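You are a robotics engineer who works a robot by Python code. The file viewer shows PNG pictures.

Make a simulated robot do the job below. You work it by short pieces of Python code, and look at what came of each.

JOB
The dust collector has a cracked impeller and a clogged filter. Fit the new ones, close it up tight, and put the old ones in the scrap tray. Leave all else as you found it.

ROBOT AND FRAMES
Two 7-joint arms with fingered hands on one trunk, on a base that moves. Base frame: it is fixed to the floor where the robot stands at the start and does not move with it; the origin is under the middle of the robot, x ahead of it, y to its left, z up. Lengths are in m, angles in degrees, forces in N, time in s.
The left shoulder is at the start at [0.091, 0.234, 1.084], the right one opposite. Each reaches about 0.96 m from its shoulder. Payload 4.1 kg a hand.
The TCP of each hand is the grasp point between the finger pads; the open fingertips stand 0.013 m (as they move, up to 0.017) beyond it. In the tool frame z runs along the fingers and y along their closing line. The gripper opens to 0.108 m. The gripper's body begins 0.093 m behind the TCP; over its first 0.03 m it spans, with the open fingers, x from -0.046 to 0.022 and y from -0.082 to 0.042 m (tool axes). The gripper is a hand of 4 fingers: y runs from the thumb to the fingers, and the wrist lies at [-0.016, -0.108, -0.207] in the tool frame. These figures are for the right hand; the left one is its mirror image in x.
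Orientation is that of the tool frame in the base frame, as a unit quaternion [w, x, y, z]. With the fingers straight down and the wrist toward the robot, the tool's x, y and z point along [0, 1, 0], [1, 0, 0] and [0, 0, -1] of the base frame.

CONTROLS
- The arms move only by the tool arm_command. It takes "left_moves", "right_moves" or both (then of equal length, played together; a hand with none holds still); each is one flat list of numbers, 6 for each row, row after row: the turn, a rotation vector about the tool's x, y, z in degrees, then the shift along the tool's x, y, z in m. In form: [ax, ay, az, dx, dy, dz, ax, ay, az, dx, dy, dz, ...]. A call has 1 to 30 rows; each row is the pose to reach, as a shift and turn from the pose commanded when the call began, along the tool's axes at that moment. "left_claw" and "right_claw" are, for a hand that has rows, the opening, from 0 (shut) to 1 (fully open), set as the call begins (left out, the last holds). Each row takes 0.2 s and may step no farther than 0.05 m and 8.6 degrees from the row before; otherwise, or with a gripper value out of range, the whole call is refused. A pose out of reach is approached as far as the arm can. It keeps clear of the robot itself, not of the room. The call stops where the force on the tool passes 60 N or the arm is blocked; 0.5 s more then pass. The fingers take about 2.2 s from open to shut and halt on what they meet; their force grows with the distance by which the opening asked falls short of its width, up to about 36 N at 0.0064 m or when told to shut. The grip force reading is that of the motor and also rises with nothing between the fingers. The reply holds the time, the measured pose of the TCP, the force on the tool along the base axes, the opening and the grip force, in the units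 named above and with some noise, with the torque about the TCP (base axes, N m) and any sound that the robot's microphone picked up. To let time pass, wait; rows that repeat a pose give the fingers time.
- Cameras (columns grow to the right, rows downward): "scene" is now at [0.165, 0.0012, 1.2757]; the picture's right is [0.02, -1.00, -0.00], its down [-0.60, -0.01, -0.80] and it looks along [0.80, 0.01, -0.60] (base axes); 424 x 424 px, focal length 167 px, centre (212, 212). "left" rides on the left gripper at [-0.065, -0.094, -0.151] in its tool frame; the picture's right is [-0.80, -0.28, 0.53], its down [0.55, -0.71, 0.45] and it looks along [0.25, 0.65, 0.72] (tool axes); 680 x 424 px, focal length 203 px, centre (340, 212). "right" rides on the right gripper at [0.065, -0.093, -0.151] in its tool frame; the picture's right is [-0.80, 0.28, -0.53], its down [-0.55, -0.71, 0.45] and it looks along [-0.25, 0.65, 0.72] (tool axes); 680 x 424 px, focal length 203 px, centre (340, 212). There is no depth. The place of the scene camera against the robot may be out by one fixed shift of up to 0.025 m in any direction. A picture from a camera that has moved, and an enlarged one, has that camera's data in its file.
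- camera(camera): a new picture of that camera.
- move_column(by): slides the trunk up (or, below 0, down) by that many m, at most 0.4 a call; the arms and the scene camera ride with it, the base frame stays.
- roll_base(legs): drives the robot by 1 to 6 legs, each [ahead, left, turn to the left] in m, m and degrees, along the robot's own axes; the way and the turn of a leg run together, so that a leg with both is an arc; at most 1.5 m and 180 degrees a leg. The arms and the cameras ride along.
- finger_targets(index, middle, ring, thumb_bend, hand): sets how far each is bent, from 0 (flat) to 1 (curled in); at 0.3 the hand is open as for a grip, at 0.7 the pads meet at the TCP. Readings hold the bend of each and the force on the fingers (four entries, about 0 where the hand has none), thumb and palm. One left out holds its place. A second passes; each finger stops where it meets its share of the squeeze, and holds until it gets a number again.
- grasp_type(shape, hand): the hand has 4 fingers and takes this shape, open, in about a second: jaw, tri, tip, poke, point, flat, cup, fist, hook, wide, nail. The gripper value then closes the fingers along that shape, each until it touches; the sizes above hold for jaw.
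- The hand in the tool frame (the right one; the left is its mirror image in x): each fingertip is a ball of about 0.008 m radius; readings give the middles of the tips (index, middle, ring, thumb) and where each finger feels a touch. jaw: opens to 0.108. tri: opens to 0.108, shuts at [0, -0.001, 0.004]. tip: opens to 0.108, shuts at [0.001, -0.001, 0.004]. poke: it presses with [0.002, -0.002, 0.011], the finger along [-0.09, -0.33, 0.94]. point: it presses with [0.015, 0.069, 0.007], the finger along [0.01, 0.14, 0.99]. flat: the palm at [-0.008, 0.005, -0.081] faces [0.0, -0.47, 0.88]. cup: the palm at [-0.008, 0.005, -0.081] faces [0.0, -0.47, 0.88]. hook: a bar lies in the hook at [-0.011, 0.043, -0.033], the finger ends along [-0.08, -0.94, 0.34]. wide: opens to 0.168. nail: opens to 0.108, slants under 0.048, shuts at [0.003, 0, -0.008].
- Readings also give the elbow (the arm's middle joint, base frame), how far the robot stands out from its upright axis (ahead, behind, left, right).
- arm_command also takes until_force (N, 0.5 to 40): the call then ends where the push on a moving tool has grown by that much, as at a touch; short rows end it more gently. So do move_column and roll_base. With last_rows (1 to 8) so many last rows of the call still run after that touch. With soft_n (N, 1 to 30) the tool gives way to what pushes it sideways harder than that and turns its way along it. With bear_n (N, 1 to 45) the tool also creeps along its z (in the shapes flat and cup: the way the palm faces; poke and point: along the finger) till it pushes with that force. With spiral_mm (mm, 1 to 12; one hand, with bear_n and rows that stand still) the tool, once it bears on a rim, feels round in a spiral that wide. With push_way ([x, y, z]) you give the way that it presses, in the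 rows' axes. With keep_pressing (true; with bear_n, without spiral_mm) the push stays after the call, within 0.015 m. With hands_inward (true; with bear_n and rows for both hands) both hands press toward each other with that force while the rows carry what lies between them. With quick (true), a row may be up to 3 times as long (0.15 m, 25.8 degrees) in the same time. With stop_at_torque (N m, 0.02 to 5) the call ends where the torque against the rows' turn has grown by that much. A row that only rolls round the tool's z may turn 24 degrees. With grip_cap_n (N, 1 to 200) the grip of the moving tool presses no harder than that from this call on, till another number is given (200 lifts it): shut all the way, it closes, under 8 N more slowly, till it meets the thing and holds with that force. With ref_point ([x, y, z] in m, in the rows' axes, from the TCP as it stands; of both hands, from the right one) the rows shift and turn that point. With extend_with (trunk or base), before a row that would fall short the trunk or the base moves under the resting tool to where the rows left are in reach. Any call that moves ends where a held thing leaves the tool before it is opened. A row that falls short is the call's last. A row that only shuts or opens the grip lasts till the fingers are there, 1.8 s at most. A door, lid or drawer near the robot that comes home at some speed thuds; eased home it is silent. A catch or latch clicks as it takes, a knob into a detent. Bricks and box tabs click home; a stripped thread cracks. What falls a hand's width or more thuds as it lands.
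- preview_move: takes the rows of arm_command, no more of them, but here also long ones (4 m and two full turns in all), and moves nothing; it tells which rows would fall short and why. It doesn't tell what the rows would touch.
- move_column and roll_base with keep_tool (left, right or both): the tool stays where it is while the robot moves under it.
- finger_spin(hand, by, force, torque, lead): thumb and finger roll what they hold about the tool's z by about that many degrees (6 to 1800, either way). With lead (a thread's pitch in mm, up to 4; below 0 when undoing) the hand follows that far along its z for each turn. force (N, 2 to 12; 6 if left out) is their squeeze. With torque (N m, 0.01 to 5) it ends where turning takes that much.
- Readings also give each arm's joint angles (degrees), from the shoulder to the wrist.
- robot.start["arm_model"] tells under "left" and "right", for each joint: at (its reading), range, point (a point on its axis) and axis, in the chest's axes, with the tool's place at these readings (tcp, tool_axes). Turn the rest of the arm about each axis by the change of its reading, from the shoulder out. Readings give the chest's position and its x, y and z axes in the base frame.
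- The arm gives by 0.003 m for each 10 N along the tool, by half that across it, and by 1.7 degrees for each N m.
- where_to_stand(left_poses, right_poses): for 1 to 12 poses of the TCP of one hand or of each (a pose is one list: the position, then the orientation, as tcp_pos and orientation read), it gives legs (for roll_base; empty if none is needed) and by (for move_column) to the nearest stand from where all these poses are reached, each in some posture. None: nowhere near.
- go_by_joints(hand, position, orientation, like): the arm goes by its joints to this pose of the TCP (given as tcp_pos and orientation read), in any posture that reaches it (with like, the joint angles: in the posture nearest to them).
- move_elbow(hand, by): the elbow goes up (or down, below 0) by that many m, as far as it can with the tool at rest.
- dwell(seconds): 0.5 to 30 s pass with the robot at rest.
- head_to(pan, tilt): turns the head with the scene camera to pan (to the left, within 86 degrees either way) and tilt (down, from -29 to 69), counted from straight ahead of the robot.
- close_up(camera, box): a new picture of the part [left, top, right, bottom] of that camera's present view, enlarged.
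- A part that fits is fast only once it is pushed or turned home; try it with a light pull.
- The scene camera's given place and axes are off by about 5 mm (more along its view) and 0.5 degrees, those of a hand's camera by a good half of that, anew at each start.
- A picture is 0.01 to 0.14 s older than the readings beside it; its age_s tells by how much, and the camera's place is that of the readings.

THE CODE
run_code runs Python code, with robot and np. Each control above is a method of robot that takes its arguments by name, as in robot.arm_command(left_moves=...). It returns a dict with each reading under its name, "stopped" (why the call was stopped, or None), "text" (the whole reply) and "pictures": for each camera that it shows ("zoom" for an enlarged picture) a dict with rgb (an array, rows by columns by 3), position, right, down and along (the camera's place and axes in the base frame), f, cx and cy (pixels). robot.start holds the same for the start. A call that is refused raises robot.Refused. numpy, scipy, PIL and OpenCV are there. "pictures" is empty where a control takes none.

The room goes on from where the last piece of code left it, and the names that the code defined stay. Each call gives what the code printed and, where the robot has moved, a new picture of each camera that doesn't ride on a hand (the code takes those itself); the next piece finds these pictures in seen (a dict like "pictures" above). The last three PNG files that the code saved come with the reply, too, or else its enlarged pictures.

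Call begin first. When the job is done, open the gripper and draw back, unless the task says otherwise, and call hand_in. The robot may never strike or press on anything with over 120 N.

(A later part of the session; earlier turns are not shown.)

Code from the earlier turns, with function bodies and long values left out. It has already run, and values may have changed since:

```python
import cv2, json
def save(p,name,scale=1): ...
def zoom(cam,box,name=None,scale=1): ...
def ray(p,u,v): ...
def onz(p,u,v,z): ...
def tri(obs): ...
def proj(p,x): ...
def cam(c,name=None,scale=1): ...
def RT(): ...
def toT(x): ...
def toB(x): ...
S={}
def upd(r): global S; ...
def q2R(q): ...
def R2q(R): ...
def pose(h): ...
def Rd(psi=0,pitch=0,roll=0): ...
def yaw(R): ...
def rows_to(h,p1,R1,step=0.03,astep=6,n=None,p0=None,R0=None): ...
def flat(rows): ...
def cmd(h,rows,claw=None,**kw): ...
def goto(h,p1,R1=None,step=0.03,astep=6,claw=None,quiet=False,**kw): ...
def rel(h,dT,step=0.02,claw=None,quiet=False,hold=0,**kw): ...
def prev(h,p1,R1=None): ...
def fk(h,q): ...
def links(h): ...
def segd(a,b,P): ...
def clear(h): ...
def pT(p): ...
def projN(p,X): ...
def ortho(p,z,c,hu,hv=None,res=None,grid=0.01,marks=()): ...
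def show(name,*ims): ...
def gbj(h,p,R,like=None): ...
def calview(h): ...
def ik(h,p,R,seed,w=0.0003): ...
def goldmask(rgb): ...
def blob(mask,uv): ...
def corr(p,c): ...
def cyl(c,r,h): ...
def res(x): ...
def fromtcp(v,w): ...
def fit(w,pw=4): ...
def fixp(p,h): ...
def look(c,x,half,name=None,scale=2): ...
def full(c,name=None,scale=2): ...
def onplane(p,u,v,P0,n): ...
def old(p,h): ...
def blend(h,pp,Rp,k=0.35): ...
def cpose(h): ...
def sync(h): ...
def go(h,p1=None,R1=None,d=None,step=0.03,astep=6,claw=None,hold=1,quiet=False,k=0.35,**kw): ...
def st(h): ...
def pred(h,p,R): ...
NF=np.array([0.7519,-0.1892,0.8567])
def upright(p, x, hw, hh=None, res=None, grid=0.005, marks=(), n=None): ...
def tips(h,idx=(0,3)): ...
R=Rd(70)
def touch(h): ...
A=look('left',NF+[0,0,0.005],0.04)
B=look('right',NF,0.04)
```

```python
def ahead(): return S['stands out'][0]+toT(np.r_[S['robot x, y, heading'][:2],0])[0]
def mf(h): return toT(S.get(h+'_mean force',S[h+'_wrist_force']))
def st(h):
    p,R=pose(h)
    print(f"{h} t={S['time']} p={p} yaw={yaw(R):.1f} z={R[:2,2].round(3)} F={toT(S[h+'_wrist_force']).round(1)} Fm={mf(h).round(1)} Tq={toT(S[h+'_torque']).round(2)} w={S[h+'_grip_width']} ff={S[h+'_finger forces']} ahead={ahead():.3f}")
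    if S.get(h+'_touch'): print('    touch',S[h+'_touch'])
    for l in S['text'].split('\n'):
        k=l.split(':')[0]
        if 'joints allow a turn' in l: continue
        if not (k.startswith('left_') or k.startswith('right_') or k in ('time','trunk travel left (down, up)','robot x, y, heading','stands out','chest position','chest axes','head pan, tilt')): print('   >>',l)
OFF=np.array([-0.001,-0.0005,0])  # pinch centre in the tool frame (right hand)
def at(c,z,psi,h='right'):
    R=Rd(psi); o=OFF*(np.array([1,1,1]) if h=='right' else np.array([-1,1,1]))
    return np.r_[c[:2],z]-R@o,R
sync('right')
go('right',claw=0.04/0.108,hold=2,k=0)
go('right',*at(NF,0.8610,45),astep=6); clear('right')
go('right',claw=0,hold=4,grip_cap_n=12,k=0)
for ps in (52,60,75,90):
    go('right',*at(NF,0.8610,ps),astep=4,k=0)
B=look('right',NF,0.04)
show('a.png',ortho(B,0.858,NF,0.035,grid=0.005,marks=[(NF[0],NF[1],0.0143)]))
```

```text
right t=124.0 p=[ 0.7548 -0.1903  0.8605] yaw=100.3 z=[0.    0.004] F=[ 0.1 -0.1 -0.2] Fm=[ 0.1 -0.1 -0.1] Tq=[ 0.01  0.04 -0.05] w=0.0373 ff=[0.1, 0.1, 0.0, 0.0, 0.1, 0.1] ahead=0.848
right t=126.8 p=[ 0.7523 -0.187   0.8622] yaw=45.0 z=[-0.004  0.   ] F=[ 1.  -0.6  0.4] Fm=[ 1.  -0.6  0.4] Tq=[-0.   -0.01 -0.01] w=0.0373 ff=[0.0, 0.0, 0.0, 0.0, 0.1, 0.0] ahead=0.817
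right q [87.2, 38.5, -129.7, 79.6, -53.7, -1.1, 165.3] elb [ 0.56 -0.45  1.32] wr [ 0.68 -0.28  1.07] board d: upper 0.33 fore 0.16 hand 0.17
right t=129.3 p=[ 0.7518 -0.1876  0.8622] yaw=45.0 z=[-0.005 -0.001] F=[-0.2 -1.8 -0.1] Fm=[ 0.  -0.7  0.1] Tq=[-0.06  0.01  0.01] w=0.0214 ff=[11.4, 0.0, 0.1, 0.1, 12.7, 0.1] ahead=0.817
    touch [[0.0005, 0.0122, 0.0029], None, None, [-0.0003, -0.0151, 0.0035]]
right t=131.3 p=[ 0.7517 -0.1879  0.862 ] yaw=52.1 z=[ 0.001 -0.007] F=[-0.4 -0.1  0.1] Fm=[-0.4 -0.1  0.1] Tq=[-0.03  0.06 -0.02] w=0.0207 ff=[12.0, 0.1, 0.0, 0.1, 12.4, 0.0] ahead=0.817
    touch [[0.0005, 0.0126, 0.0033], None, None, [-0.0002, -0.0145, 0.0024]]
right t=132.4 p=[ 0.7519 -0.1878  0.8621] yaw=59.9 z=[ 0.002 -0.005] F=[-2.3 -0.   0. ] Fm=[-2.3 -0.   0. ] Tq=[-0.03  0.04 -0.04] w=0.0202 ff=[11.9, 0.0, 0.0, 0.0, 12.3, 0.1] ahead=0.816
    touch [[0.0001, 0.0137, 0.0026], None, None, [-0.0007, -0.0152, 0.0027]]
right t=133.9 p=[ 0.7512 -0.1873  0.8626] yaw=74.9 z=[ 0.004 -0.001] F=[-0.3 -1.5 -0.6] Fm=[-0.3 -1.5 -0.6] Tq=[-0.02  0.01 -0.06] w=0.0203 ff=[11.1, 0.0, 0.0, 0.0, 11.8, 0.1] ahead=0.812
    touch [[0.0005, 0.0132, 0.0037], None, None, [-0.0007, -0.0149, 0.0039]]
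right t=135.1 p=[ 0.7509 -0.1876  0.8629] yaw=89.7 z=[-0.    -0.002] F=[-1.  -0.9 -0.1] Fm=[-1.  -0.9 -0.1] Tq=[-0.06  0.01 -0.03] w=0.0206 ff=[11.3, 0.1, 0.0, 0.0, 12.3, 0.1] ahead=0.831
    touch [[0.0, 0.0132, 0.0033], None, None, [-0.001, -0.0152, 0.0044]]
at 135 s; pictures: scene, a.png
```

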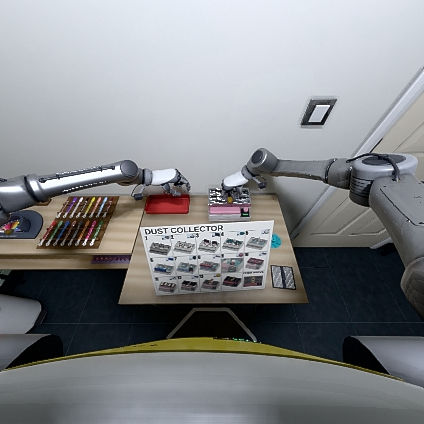

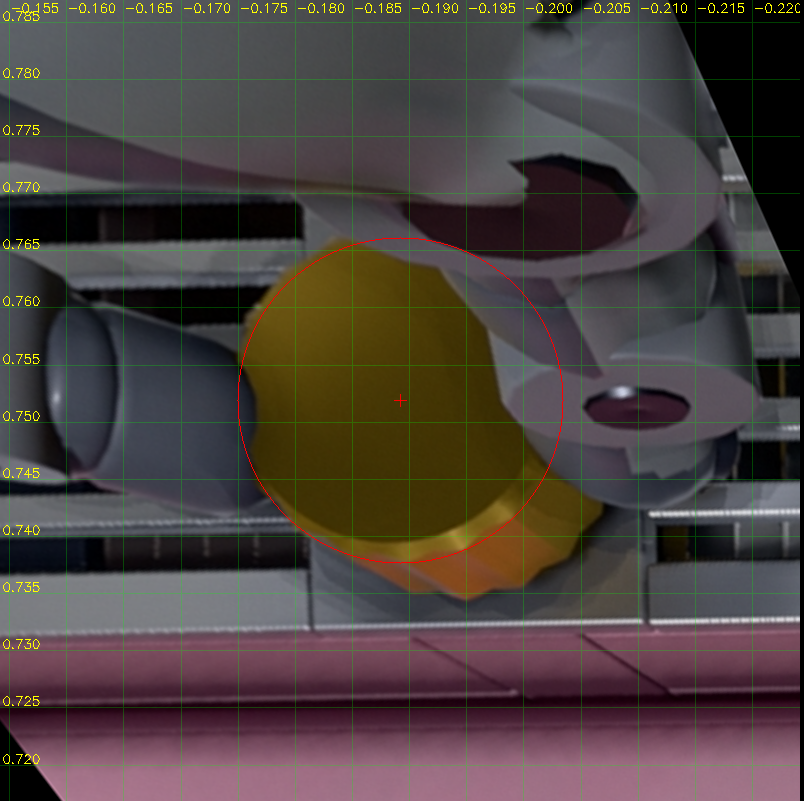

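```python
go('right',claw=0.038/0.108,hold=3,k=0,quiet=True)
go('right',*at(NF,0.8612,72),astep=6,quiet=True)
A0=look('left',NF+[0,0,0.005],0.04)
r=upd(robot.finger_spin(hand='right',by=-360,force=8,lead=-2)); st('right'); clear('right'); sync('right')
A=look('left',NF+[0,0,0.005],0.04)
show('a.png',upright(A0,NF+[0,0,0.005],0.03,0.03,marks=[NF]),upright(A,NF+[0,0,0.005],0.03,0.03,marks=[NF]))
```

```text
right t=164.3 p=[ 0.7521 -0.191   0.8724] yaw=130.3 z=[0.005 0.005] F=[-2.   1.9  1.8] Fm=[-2.   1.9  1.8] Tq=[ 0.04  0.07 -0.02] w=0.0171 ff=[3.3, 0.1, 0.1, 0.0, 0.0, 0.0] ahead=0.892
    touch [[0.0021, 0.013, 0.011], None, None, None]
   >> the right wrist leant on something, up to 28 N
   >> stops so far: 1
   >> stopped: the arm was blocked (hand on something outside); the commanded pose is now the measured one
   >> fingers rolled: -141.0
   >> strokes: 3
right q [68.6, 25.9, -90.1, 35.3, -47.3, 79.1, 59.2] elb [ 0.55 -0.4   1.19] wr [ 0.83 -0.26  1.08] board d: upper 0.20 fore 0.18 hand 0.27
at 165 s; pictures: scene, a.png
```

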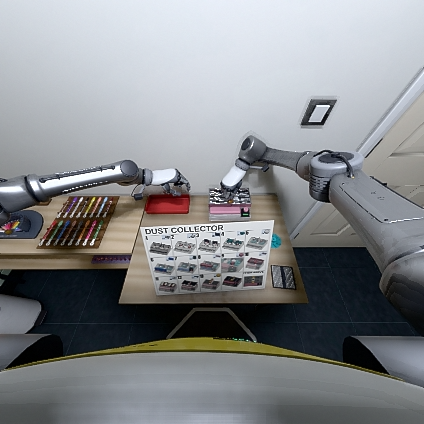

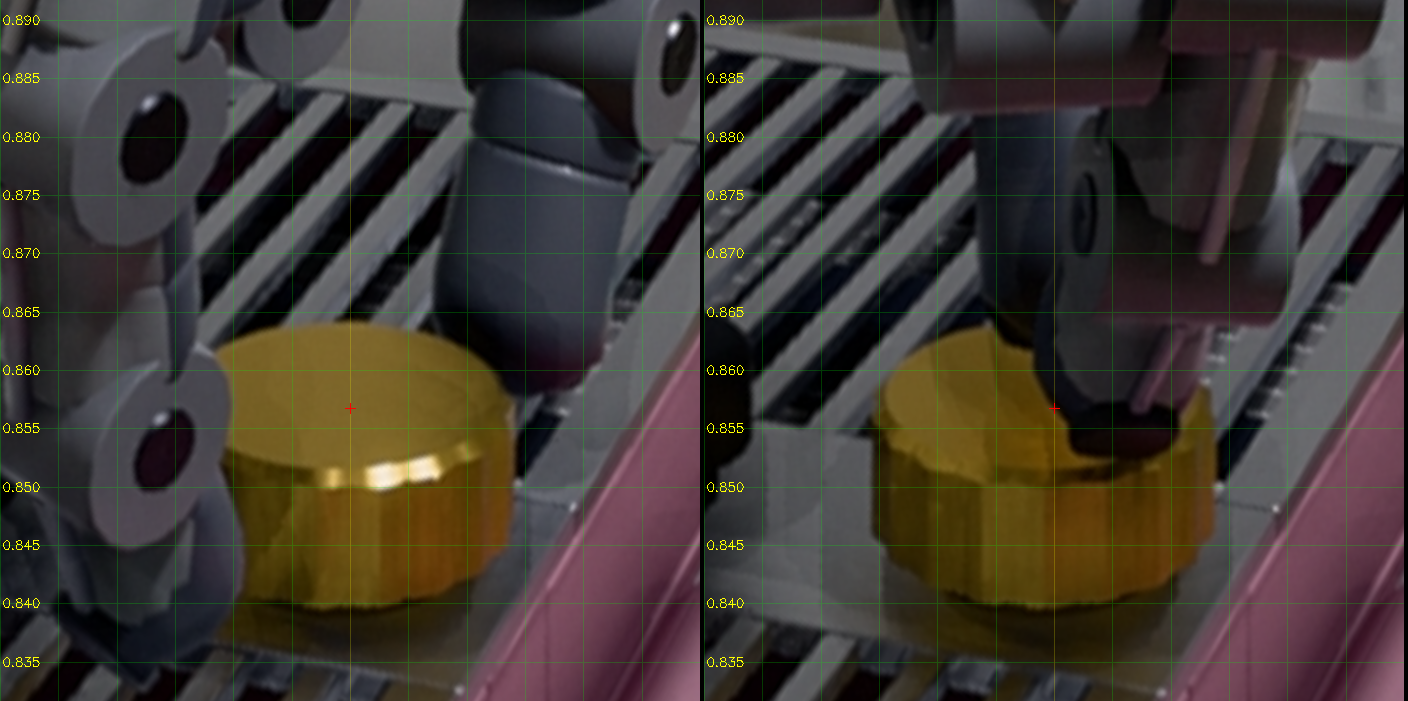

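```python
p,R=pose('right')
go('right',p+[-0.003,0,0.008],Rd(120),astep=4)
go('right',*at(NF,0.90,60),astep=6,claw=0.04/0.108); clear('right')
A=look('left',NF+[0.03,0,0.005],0.06,'b.png');B=look('right',NF,0.04)
show('a.png',upright(A,NF+[0,0,0.005],0.03,0.03,marks=[NF]),ortho(B,0.858,NF,0.035,grid=0.005,marks=[(NF[0],NF[1],0.0143)]))
```

```text
right t=166.7 p=[ 0.7492 -0.1924  0.88  ] yaw=119.9 z=[-0.003  0.006] F=[-0.6 -0.6 -1.4] Fm=[-0.6 -0.6 -1.4] Tq=[-0.   -0.02  0.01] w=0.0 ff=[0.1, 0.0, 0.0, 0.0, 0.1, 0.1] ahead=0.877
   >> the right wrist leant on something, up to 7 N
   >> stops so far: 1
right t=169.9 p=[ 0.752  -0.1894  0.9001] yaw=60.2 z=[-0.003 -0.003] F=[-0.2  0.9 -0.1] Fm=[-0.2  0.9 -0.1] Tq=[0.   0.02 0.01] w=0.0381 ff=[0.0, 0.0, 0.1, 0.0, 0.1, 0.1] ahead=0.817
   >> stops so far: 1
right q [74.6, 46.4, -102.0, 77.4, -61.3, 21.2, 144.0] elb [ 0.53 -0.51  1.27] wr [ 0.71 -0.29  1.11] board d: upper 0.32 fore 0.19 hand 0.20
at 170 s; pictures: scene, b.png, a.png
```

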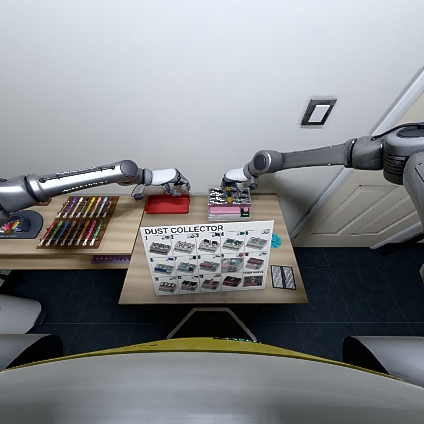

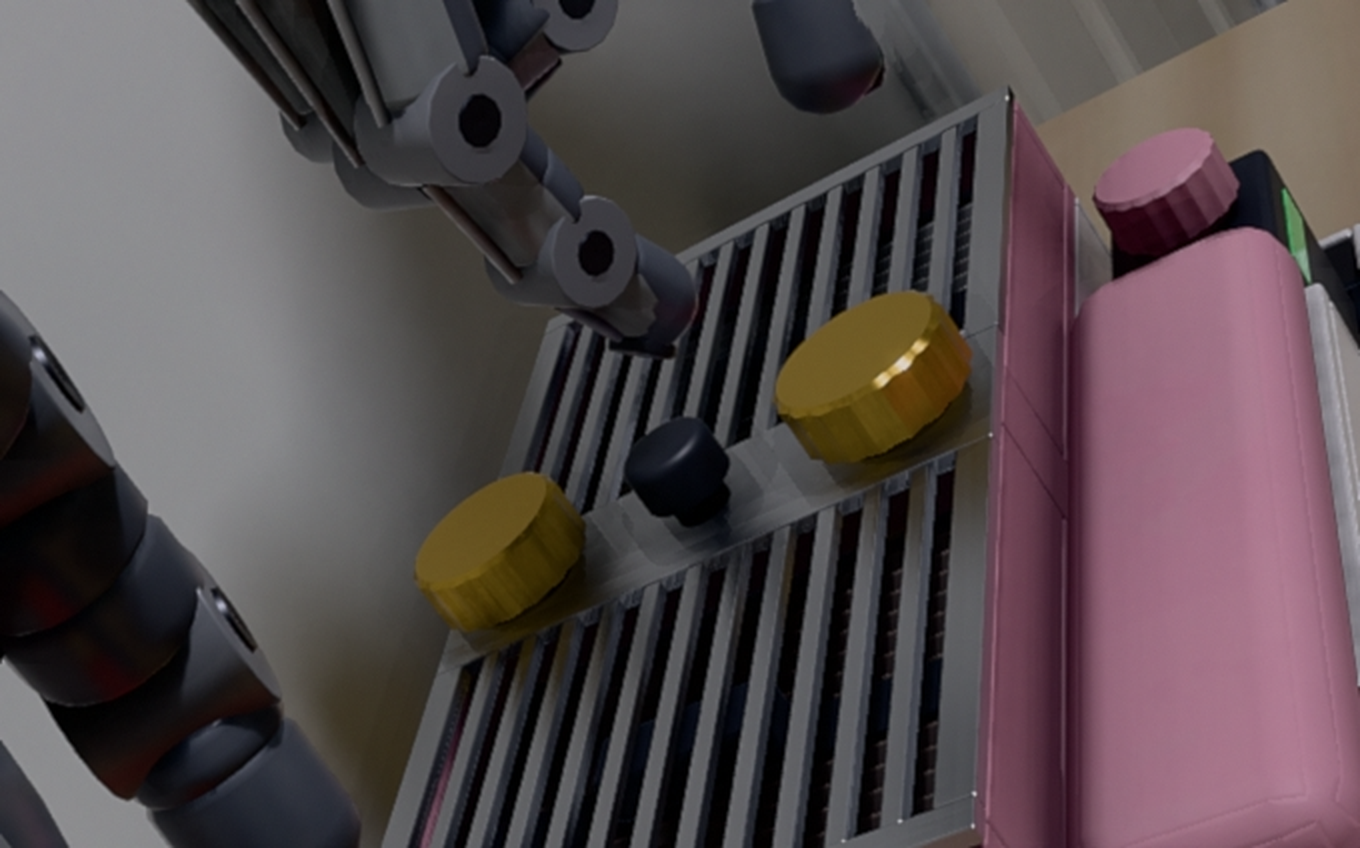

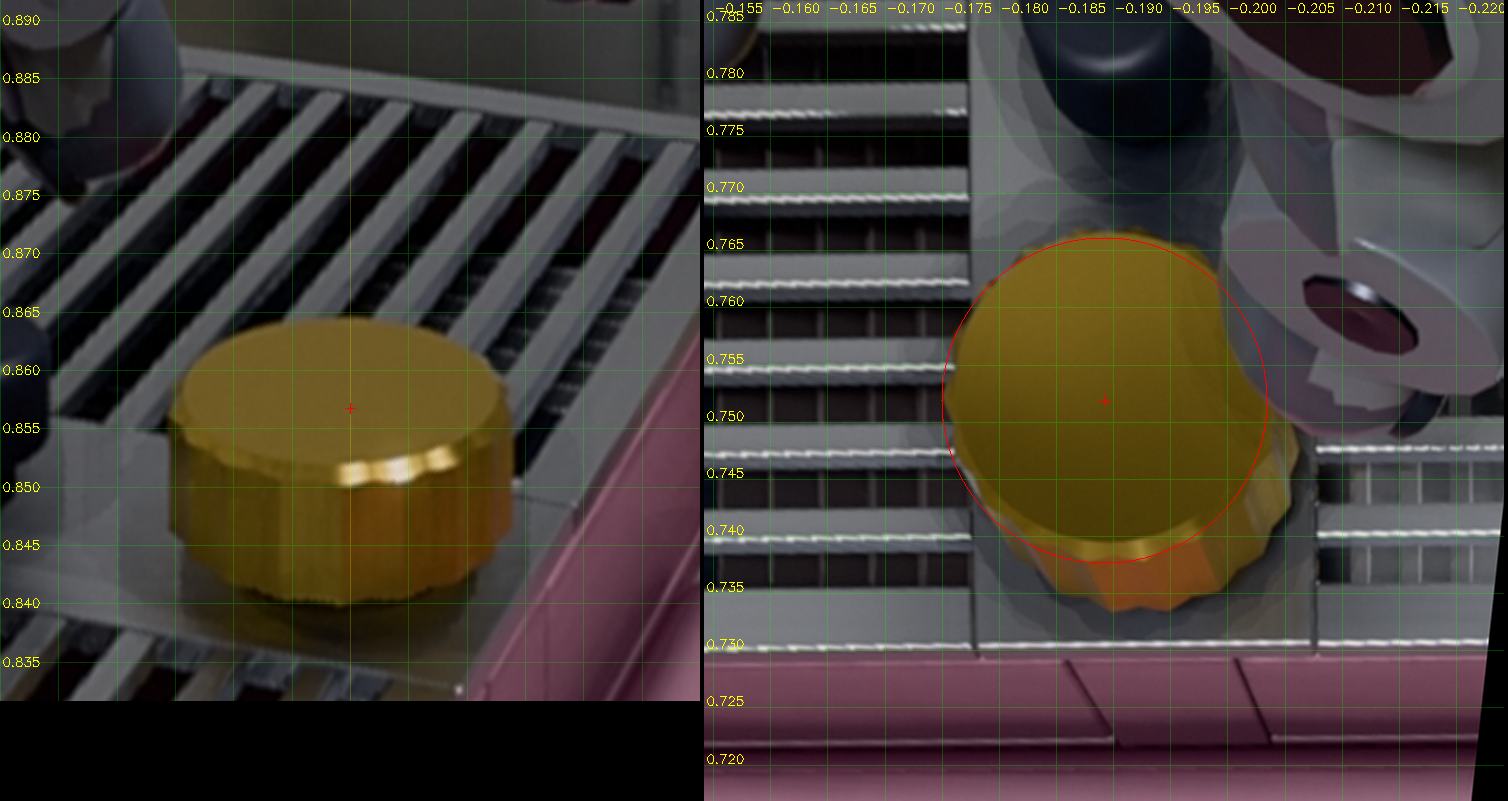

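```python
def bad(r): return bool(r['stopped']) or 'leant' in r['text'] or 'out of reach' in r['text']
def fz(h):
    return mf(h)[2]
def unstroke(h,c,z,a0,a1,wopen,cap=10,pull=0.0015,pitch=0.00125):
    r=go(h,*at(c,z,a0,h),astep=8,hold=1,claw=wopen/0.108,quiet=True)
    if bad(r): st(h); return None
    r=go(h,claw=0,hold=2,grip_cap_n=cap,k=0,quiet=True)
    f0=mf(h); t=touch(h)
    r=go(h,*at(c,z+pitch*abs(a1-a0)/360,a1,h),astep=6,hold=3,k=0,quiet=True)
    if bad(r): st(h); return None
    f1=mf(h); tq=toT(S[h+'_torque'])[2]
    r=go(h,d=[0,0,pull],hold=3,k=0,quiet=True)
    f2=mf(h)
    print('z %.4f'%z,'F',f0.round(1),f1.round(1),f2.round(1),'tq %.2f'%tq,'w',S[h+'_grip_width'],'touch',t and (t[0],t[3]),'ahead %.3f'%ahead(),'q',S[h+'_joint angles'][4:])
    if bad(r): st(h); return None
    return f2[2]-f1[2],f2[2]
def release(h,wopen,back=0.0015):
    if back: go(h,d=[0,0,-back],hold=0,k=0,quiet=True)
    return go(h,claw=wopen/0.108,hold=2,k=0,quiet=True)
go('right',*at(NF,0.870,55),quiet=True)
z=0.8612; turnsF=270
for i in range(7):
    o=unstroke('right',NF,z,55,105,0.040)
    if o is None: break
    turnsF+=50
    if o[1]>-0.7: print('maybe free'); break
    release('right',0.040); z+=0.00015
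A=look('left',NF+[0.0,0,0.005],0.04)
show('a.png',upright(A,NF+[0,0,0.005],0.03,0.03,marks=[NF]))
```

```text
z 0.8612 F [0.7 0.7 0.2] [-1.4  0.3  0.1] [-1.9  0.9 -2.6] tq 0.00 w 0.0224 touch ([-0.0015, 0.0134, 0.0037], [0.0003, -0.0153, 0.003]) ahead 0.854 q [-49.2, 58.9, 83.7]
z 0.8613 F [0.5 0.4 0.1] [ 1.1 -0.2  0.1] [-0.2 -1.  -2. ] tq -0.05 w 0.0208 touch ([-0.0012, 0.0123, 0.0034], [0.0003, -0.0145, 0.0021]) ahead 0.855 q [-49.3, 59.4, 83.1]
z 0.8615 F [0.5 0.6 0. ] [-0.4  0.1 -0.1] [-1.5 -0.2 -1.6] tq -0.05 w 0.0231 touch ([-0.0016, 0.0133, 0.0025], [-0.0001, -0.0139, 0.0033]) ahead 0.854 q [-49.8, 59.3, 83.8]
z 0.8616 F [0.3 0.7 0.1] [-1.1 -1.4 -0. ] [-0.9 -1.2 -2.4] tq -0.01 w 0.0247 touch ([-0.0009, 0.0139, 0.0034], [0.0001, -0.014, 0.0031]) ahead 0.855 q [-50.0, 59.5, 83.6]
z 0.8618 F [-0.2 -0.2 -0. ] [-3.1 -2.7 -0.8] [-3.1 -0.7 -2.2] tq -0.03 w 0.0252 touch ([-0.0001, 0.0142, 0.0018], [-0.0003, -0.0148, 0.0031]) ahead 0.854 q [-50.3, 59.7, 83.7]
z 0.8619 F [ 0.4  0.4 -0. ] [-0.2 -1.2 -0.3] [-0.5 -0.9 -1. ] tq 0.00 w 0.0207 touch ([-0.0007, 0.0136, 0.0037], [0.0, -0.0143, 0.003]) ahead 0.857 q [-52.0, 60.3, 84.8]
z 0.8621 F [ 0.  -0.3  0.1] [-4.1 -0.8  0.1] [-3.8 -0.7 -0. ] tq -0.03 w 0.0251 touch ([-0.0001, 0.0136, 0.0034], [0.0003, -0.0136, 0.0041]) ahead 0.857 q [-51.8, 61.1, 84.2]
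maybe free
at 244 s; pictures: scene, a.png
```

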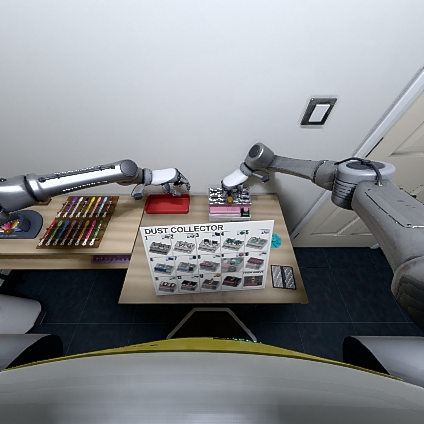

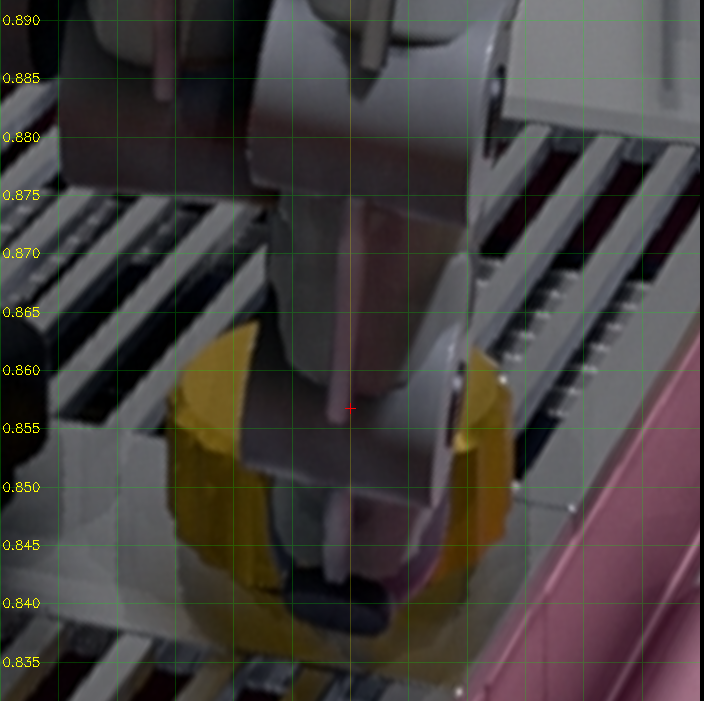

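```python
for i in range(2):
    go('right',d=[0,0,0.0015],hold=3,k=0)
A=look('left',NF+[0.0,0,0.005],0.04);B=look('right',NF,0.04,'b.png')
show('a.png',upright(A,NF+[0,0,0.005],0.03,0.03,marks=[NF]))
```

```text
right t=245.2 p=[ 0.7509 -0.1889  0.8663] yaw=105.3 z=[-0.004  0.002] F=[-3.  -2.4  1.2] Fm=[-2.8 -1.5  1.7] Tq=[-0.01  0.02 -0.01] w=0.0249 ff=[3.3, 0.1, 0.0, 0.1, 3.8, 0.0] ahead=0.857
    touch [[-0.0013, 0.0137, 0.006], None, None, [-0.0018, -0.0142, 0.0055]]
   >> stops so far: 1
right t=246.2 p=[ 0.7507 -0.1891  0.8667] yaw=105.3 z=[-0.004 -0.   ] F=[-2.8 -0.9  0.7] Fm=[-2.2 -1.7  0.8] Tq=[ 0.01  0.02 -0.03] w=0.0245 ff=[3.0, 0.0, 0.0, 0.0, 3.8, 0.0] ahead=0.857
    touch [[-0.0018, 0.0128, 0.0064], None, None, [-0.0018, -0.0138, 0.0057]]
   >> stops so far: 1
at 246 s; pictures: scene, b.png, a.png
```

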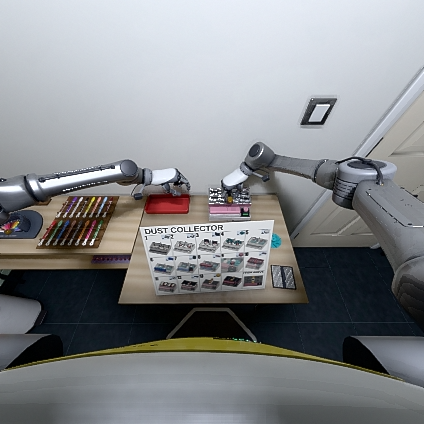

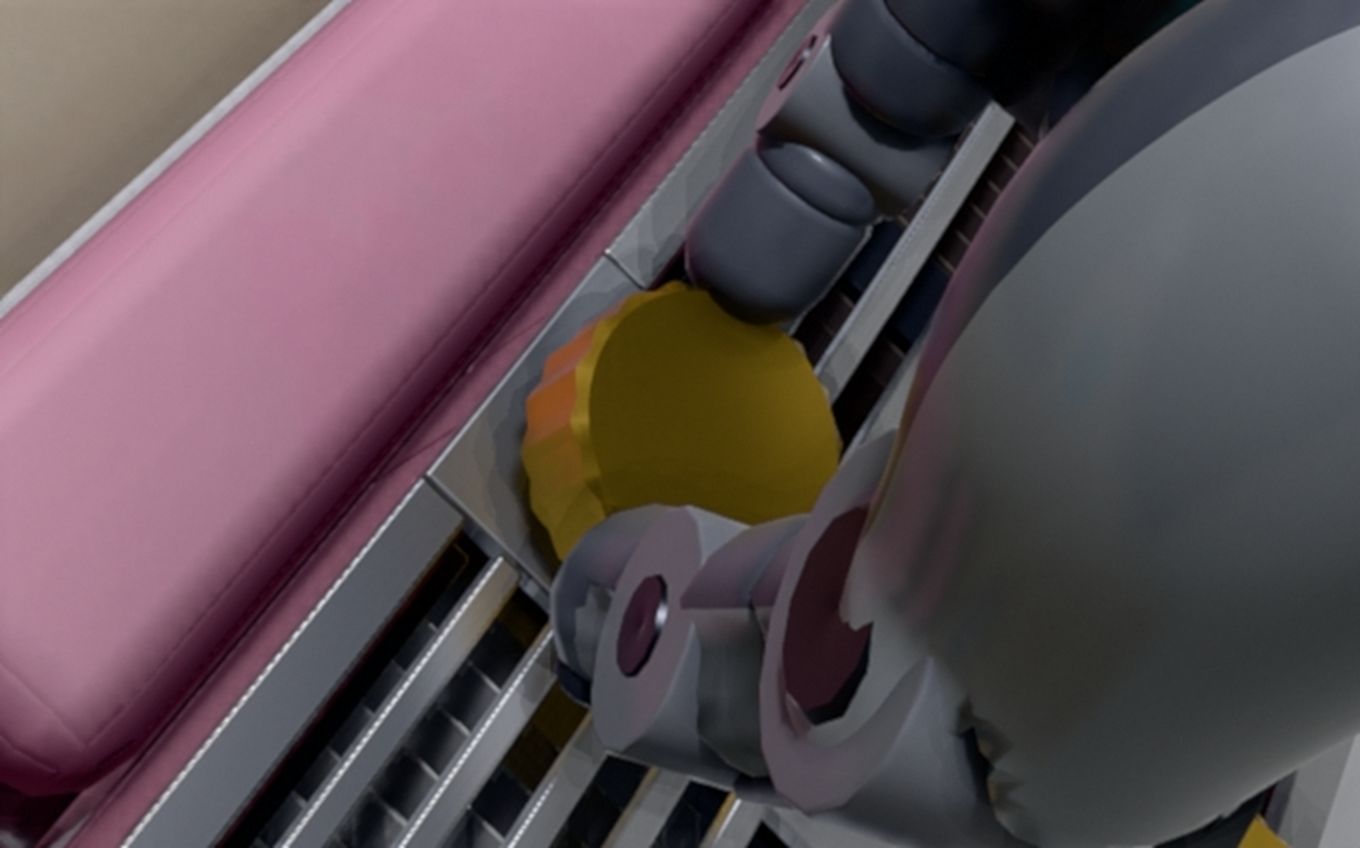

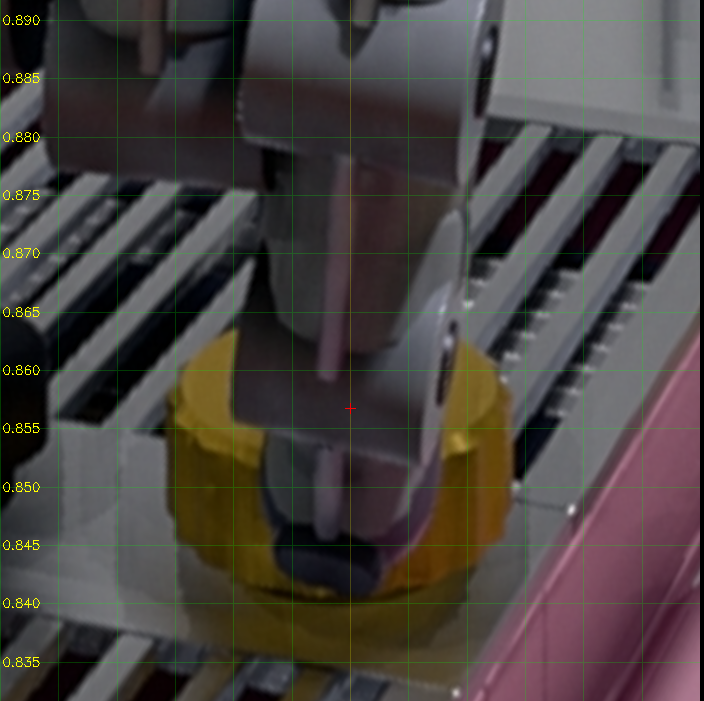

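```python
def sidepic():
    return look('left',NF+[0.0,0,0.005],0.03)
def edge(p,c=NF,ref=None):
    # lowest and highest gold row in a strip right of centre, as z on the vertical plane
    q=dict(p)
    if ref is not None:
        for k in ('position','right','down','along'): q[k]=ref[k]
    im=upright(q,c+[0,0,0.0],0.02,0.02,res=0.0001,grid=1.0); m=goldmask(im)[:,230:260].mean(1)>0.5
    f=im[:,230:260].astype(float).mean(1); y=f[:,0]-f[:,2]
    g=np.gradient(np.convolve(y,np.ones(5)/5,'same'))
    top=np.argmax(g[20:150])+20; bot=np.argmin(g[250:395])+250
    return c[2]+0.02-top*1e-4,c[2]+0.02-bot*1e-4
go('right',claw=0.04/0.108,hold=2,k=0,quiet=True)
go('right',*at(NF,0.8600,55),astep=8,hold=2)
REF=sidepic(); print(edge(REF), edge(A0,ref=None))
go('right',claw=0,hold=3,grip_cap_n=12,k=0)
B1=look('right',NF,0.025)
go('right',*at(NF,0.8601,67),astep=4,hold=2,k=0); B2=look('right',NF,0.025)
go('right',*at(NF,0.8602,105),astep=6,hold=2,k=0); B3=look('right',NF,0.025)
show('a.png',B1['rgb'][:,120:560],B2['rgb'][:,120:560],B3['rgb'][:,120:560])
```

```text
right t=249.8 p=[ 0.7512 -0.1882  0.8589] yaw=55.1 z=[0. 0.] F=[-0.3  0.6  0.6] Fm=[-0.3 -0.5 -0.4] Tq=[-0.03 -0.   -0.04] w=0.0416 ff=[0.1, 0.0, 0.0, 0.0, 0.0, 0.0] ahead=0.817
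   >> stops so far: 1
(np.float64(0.8647), np.float64(0.8417)) (np.float64(0.8635), np.float64(0.8403))
right t=252.1 p=[ 0.7508 -0.1884  0.8604] yaw=55.3 z=[0. 0.] F=[-0.1  0.4 -0.8] Fm=[ 0.2 -0.2  0.2] Tq=[ 0.04 -0.02  0.02] w=0.0241 ff=[10.3, 0.0, 0.2, 0.0, 10.6, 0.1] ahead=0.816
    touch [[-0.0005, 0.0146, 0.0042], None, None, [0.0002, -0.0126, 0.0021]]
   >> stops so far: 1
right t=253.6 p=[ 0.7512 -0.1886  0.8605] yaw=66.9 z=[ 0.003 -0.003] F=[-0.7 -1.7  0.5] Fm=[-1.9 -0.5  0.3] Tq=[-0.    0.02  0.01] w=0.0247 ff=[9.8, 0.0, 0.0, 0.1, 10.8, 0.0] ahead=0.814
    touch [[-0.0009, 0.014, 0.0034], None, None, [0.0006, -0.0126, 0.0024]]
   >> stops so far: 1
right t=255.9 p=[ 0.7518 -0.1913  0.8604] yaw=105.0 z=[0.002 0.002] F=[ 1.2 -2.2  0.2] Fm=[ 1.3 -2.3 -0. ] Tq=[-0.06  0.02 -0.02] w=0.0253 ff=[8.8, 0.0, 0.1, 0.0, 11.4, 0.0] ahead=0.856
    touch [[-0.001, 0.0141, 0.0032], None, None, [0.0, -0.0135, 0.0015]]
   >> stops so far: 1
at 256 s; pictures: scene, a.png
```

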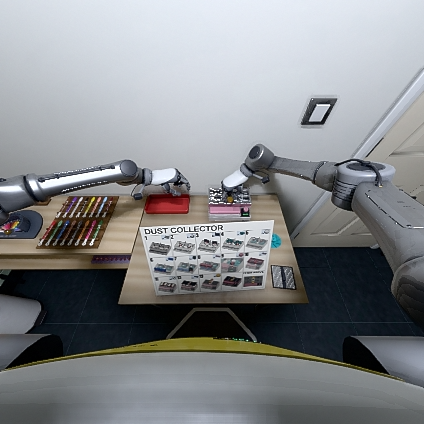

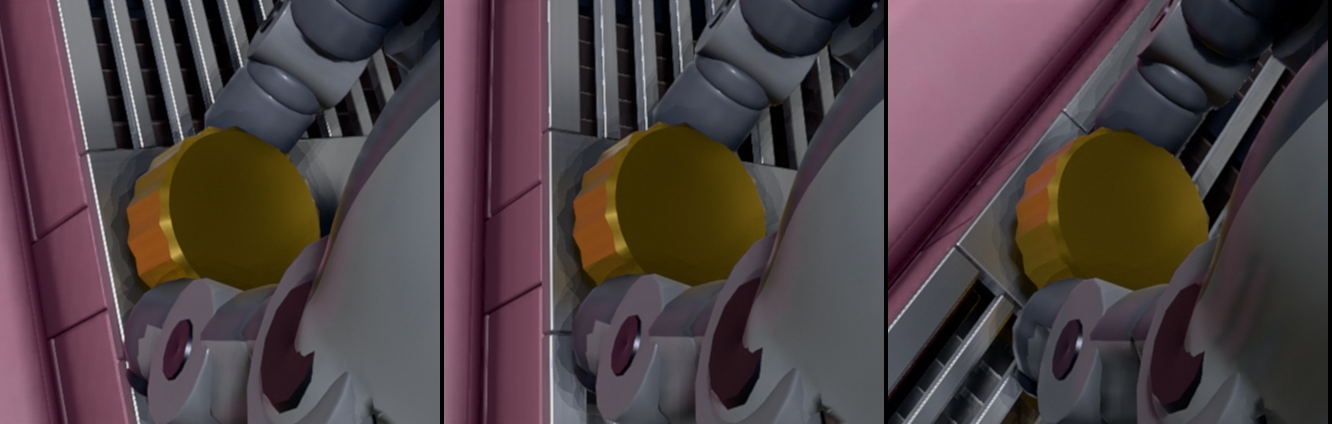

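```python
turnsF=670
release('right',0.040,0); z=0.8600
for i in range(8):
    o=unstroke('right',NF,z,52,105,0.040,cap=12,pitch=0.001)
    if o is None: break
    turnsF+=53
    if o[1]>-0.8: print('maybe free'); break
    release('right',0.040); z+=0.00013
print(turnsF,edge(sidepic(),ref=REF))
A=look('left',NF+[0.0,0,0.005],0.04)
show('a.png',upright(A,NF+[0,0,0.005],0.03,0.03,marks=[NF]))
```

```text
z 0.8600 F [0.7 0.9 0.8] [ 2.7 -0.4 -0.3] [ 3.  -0.4 -2.5] tq -0.03 w 0.0214 touch ([-0.001, 0.0141, 0.0051], [0.0001, -0.0151, 0.0021]) ahead 0.856 q [-52.2, 60.4, 84.2]
z 0.8601 F [0.  0.6 0.2] [-1.3 -0.8 -0.2] [-0.4 -0.1 -2. ] tq -0.02 w 0.0218 touch ([-0.0008, 0.0133, 0.0047], [-0.0006, -0.0147, 0.0038]) ahead 0.857 q [-52.4, 60.6, 84.6]
z 0.8603 F [-0.1  0.3 -0.1] [ 0.9 -1.6 -0.1] [ 1.4 -1.5 -1.6] tq 0.00 w 0.0225 touch ([-0.0007, 0.0145, 0.0041], [-0.0014, -0.0149, 0.0022]) ahead 0.856 q [-52.4, 60.5, 84.4]
z 0.8604 F [ 0.5  0.6 -0.2] [ 0.1 -0.9  0.3] [-0.4 -1.4 -2.8] tq -0.02 w 0.0223 touch ([-0.0015, 0.0136, 0.0049], [0.0017, -0.0153, 0.0032]) ahead 0.856 q [-53.8, 61.2, 84.3]
z 0.8605 F [ 0.2 -0.1  0. ] [ 1.3 -1.8 -0. ] [-0.4  0.1 -1.2] tq -0.02 w 0.0206 touch ([-0.0005, 0.0128, 0.0032], [-0.0003, -0.0143, 0.0026]) ahead 0.856 q [-53.7, 61.2, 84.5]
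z 0.8606 F [-0.3  0.3 -0. ] [ 0.5 -1.2 -0.1] [-0.  -1.  -3.1] tq 0.00 w 0.0245 touch ([0.0001, 0.0137, 0.0036], [-0.001, -0.0132, 0.0025]) ahead 0.856 q [-53.7, 60.9, 84.4]
z 0.8608 F [0.1 0.4 0.1] [-1.  -2.3  0.2] [-1.9 -1.8 -1.2] tq -0.04 w 0.0236 touch ([-0.0011, 0.0143, 0.0038], [-0.0009, -0.0139, 0.0025]) ahead 0.855 q [-53.6, 61.1, 84.4]
z 0.8609 F [-0.  0. -0.] [-1.  -2.6 -0.1] [-1.6 -1.4 -3.6] tq -0.05 w 0.0237 touch ([-0.0003, 0.0139, 0.0041], [-0.0005, -0.0147, 0.0033]) ahead 0.856 q [-53.3, 61.5, 84.0]
1094 (np.float64(0.8692000000000001), np.float64(0.8456))
at 343 s; pictures: scene, a.png
```

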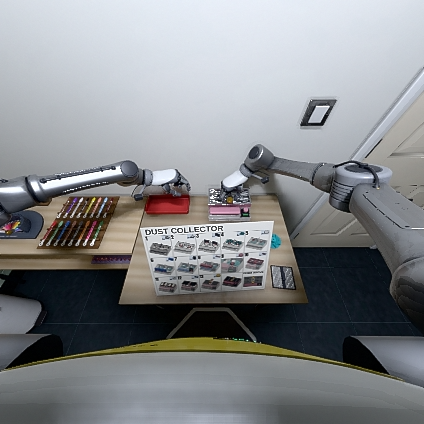

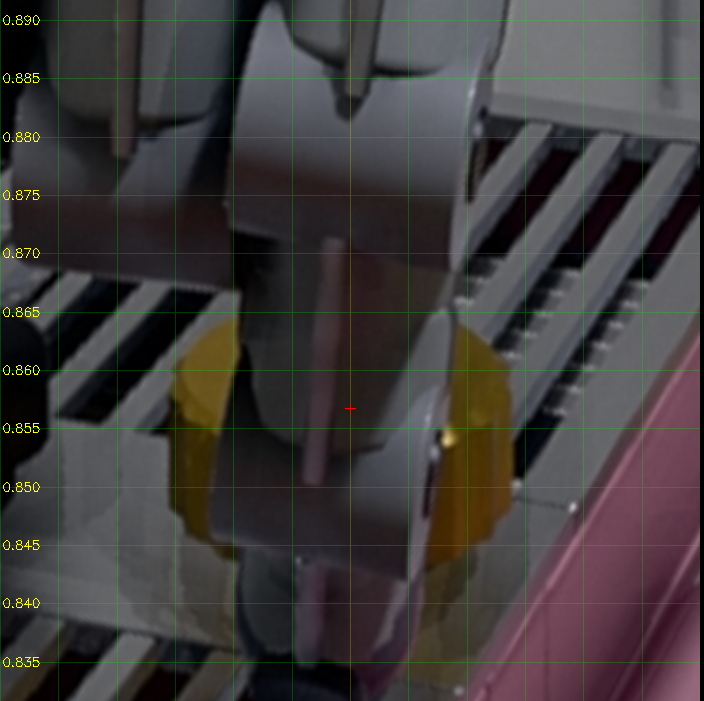

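```python
for i in range(12):
    o=unstroke('right',NF,z,52,105,0.040,cap=12,pitch=0.001)
    if o is None: break
    turnsF+=53
    if o[1]>-0.6: print('maybe free'); break
    release('right',0.040); z+=0.00014
print(turnsF,z)
A=look('left',NF+[0.0,0,0.005],0.04)
show('a.png',upright(A,NF+[0,0,0.005],0.03,0.03,marks=[NF]))
```

```text
z 0.8610 F [0.3 0.3 0.2] [-0.5 -2.8 -0.1] [-1.  -2.  -3.4] tq 0.00 w 0.0248 touch ([-0.0015, 0.0145, 0.0041], [-0.0017, -0.0151, 0.003]) ahead 0.856 q [-53.7, 61.0, 84.5]
z 0.8612 F [-0.  -0.1  0. ] [-0.6 -1.6  0.6] [ 0.4 -1.1 -0.3] tq -0.04 w 0.0253 touch ([-0.0017, 0.0147, 0.0038], [-0.001, -0.0161, 0.0032]) ahead 0.856 q [-54.4, 61.3, 84.7]
maybe free
1200 0.8611799999999997
at 362 s; pictures: scene, a.png
```

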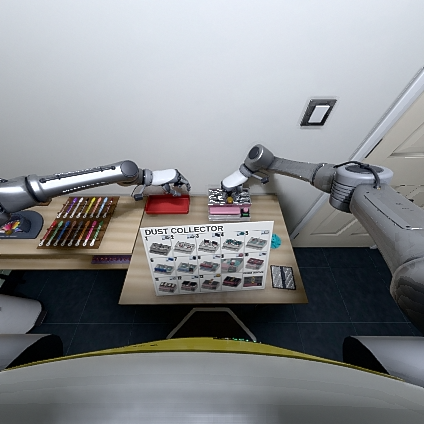

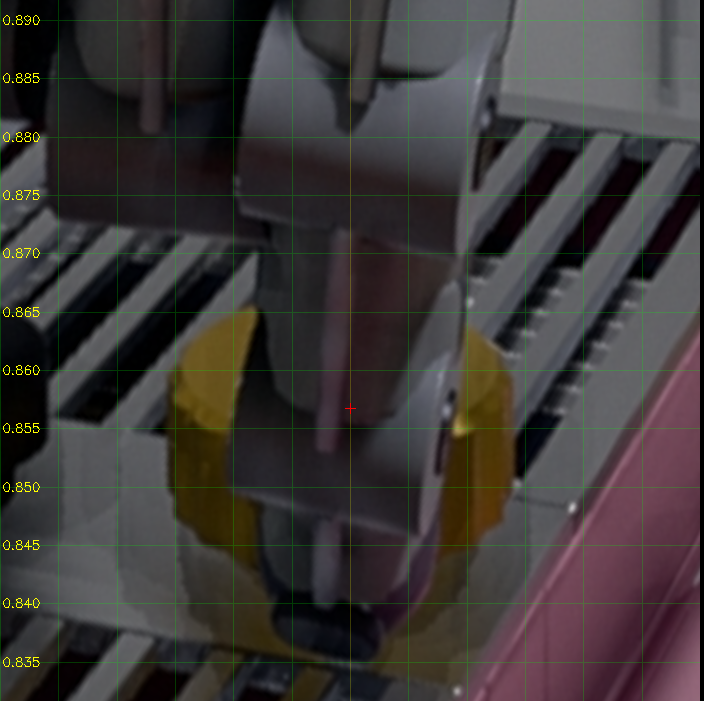

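```python
for i in range(2):
    go('right',d=[0,0,0.0012],hold=3,k=0)
A=look('left',NF+[0.0,0,0.005],0.04)
show('a.png',upright(A,NF+[0,0,0.005],0.03,0.03,marks=[NF]))
```

```text
right t=362.9 p=[ 0.7503 -0.1885  0.8622] yaw=104.9 z=[0.002 0.006] F=[-1.3 -2.2 -1.8] Fm=[-0.3 -1.7 -1.7] Tq=[-0.05 -0.02 -0.01] w=0.023 ff=[7.1, 0.0, 0.0, 0.0, 8.6, 0.0] ahead=0.856
    touch [[0.0007, 0.0127, 0.0026], None, None, [0.0001, -0.0153, 0.0016]]
   >> stops so far: 1
right t=364.2 p=[ 0.75   -0.1886  0.8626] yaw=105.0 z=[-0.     0.002] F=[ 1.1 -1.8 -6. ] Fm=[ 1.1 -1.3 -5.3] Tq=[-0.04 -0.04  0.  ] w=0.023 ff=[10.1, 0.0, 0.0, 0.0, 11.3, 0.0] ahead=0.857
    touch [[-0.0001, 0.0123, 0.0031], None, None, [0.0, -0.0147, 0.0021]]
   >> stops so far: 1
at 364 s; pictures: scene, a.png
```

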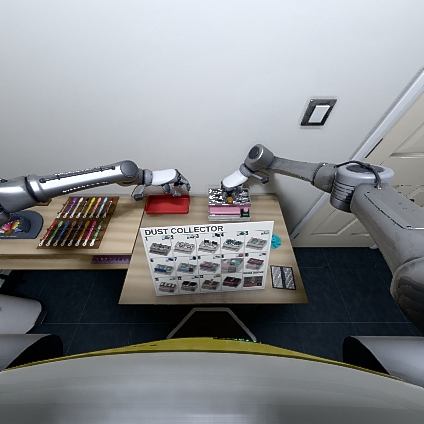

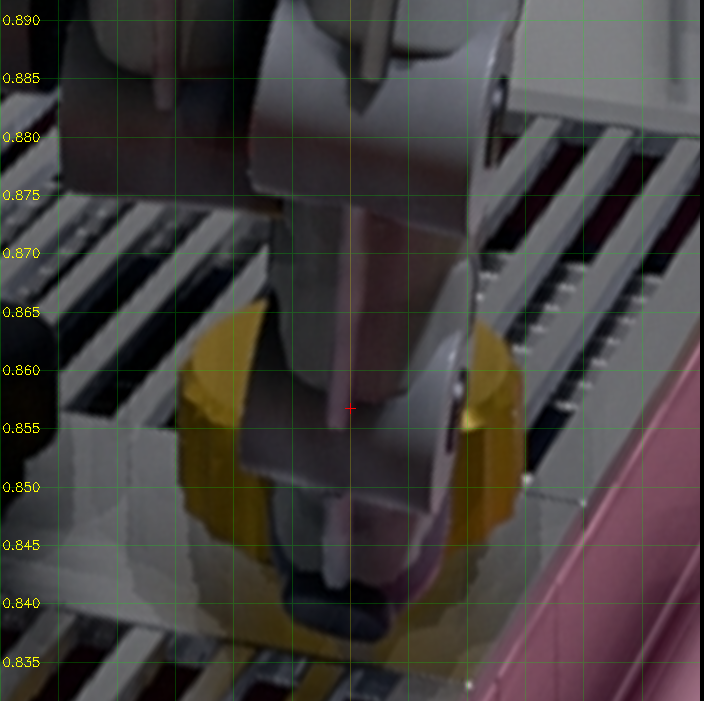

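```python
def cmpref(p,ref):
    a=cv2.cvtColor(ref['rgb'],cv2.COLOR_RGB2GRAY).astype(np.float32); return a
W1=zoom('left',[300,110,520,300])
go('right',d=[0,0,-0.0035],hold=3,k=0)
W2=zoom('left',[300,110,520,300])
d=np.abs(np.asarray(W1['rgb']).astype(int)-np.asarray(W2['rgb']).astype(int)).astype(np.uint8)
show('b.png',np.asarray(W2['rgb']),np.clip(d*3.0,0,255).astype(np.uint8))
A=look('left',NF+[0.0,0,0.005],0.04)
show('a.png',upright(A,NF+[0,0,0.005],0.03,0.03,marks=[NF]))
```

```text
right t=365.5 p=[ 0.75   -0.1885  0.8617] yaw=105.0 z=[0.002 0.004] F=[ 0.9 -2.7  0.2] Fm=[ 1.4 -2.7  0. ] Tq=[-0.    0.02  0.03] w=0.0222 ff=[8.9, 0.0, 0.0, 0.0, 11.9, 0.0] ahead=0.856
    touch [[-0.0002, 0.0111, 0.0024], None, None, [-0.0001, -0.0149, 0.0023]]
   >> stops so far: 1
at 365 s; pictures: scene, b.png, a.png
```

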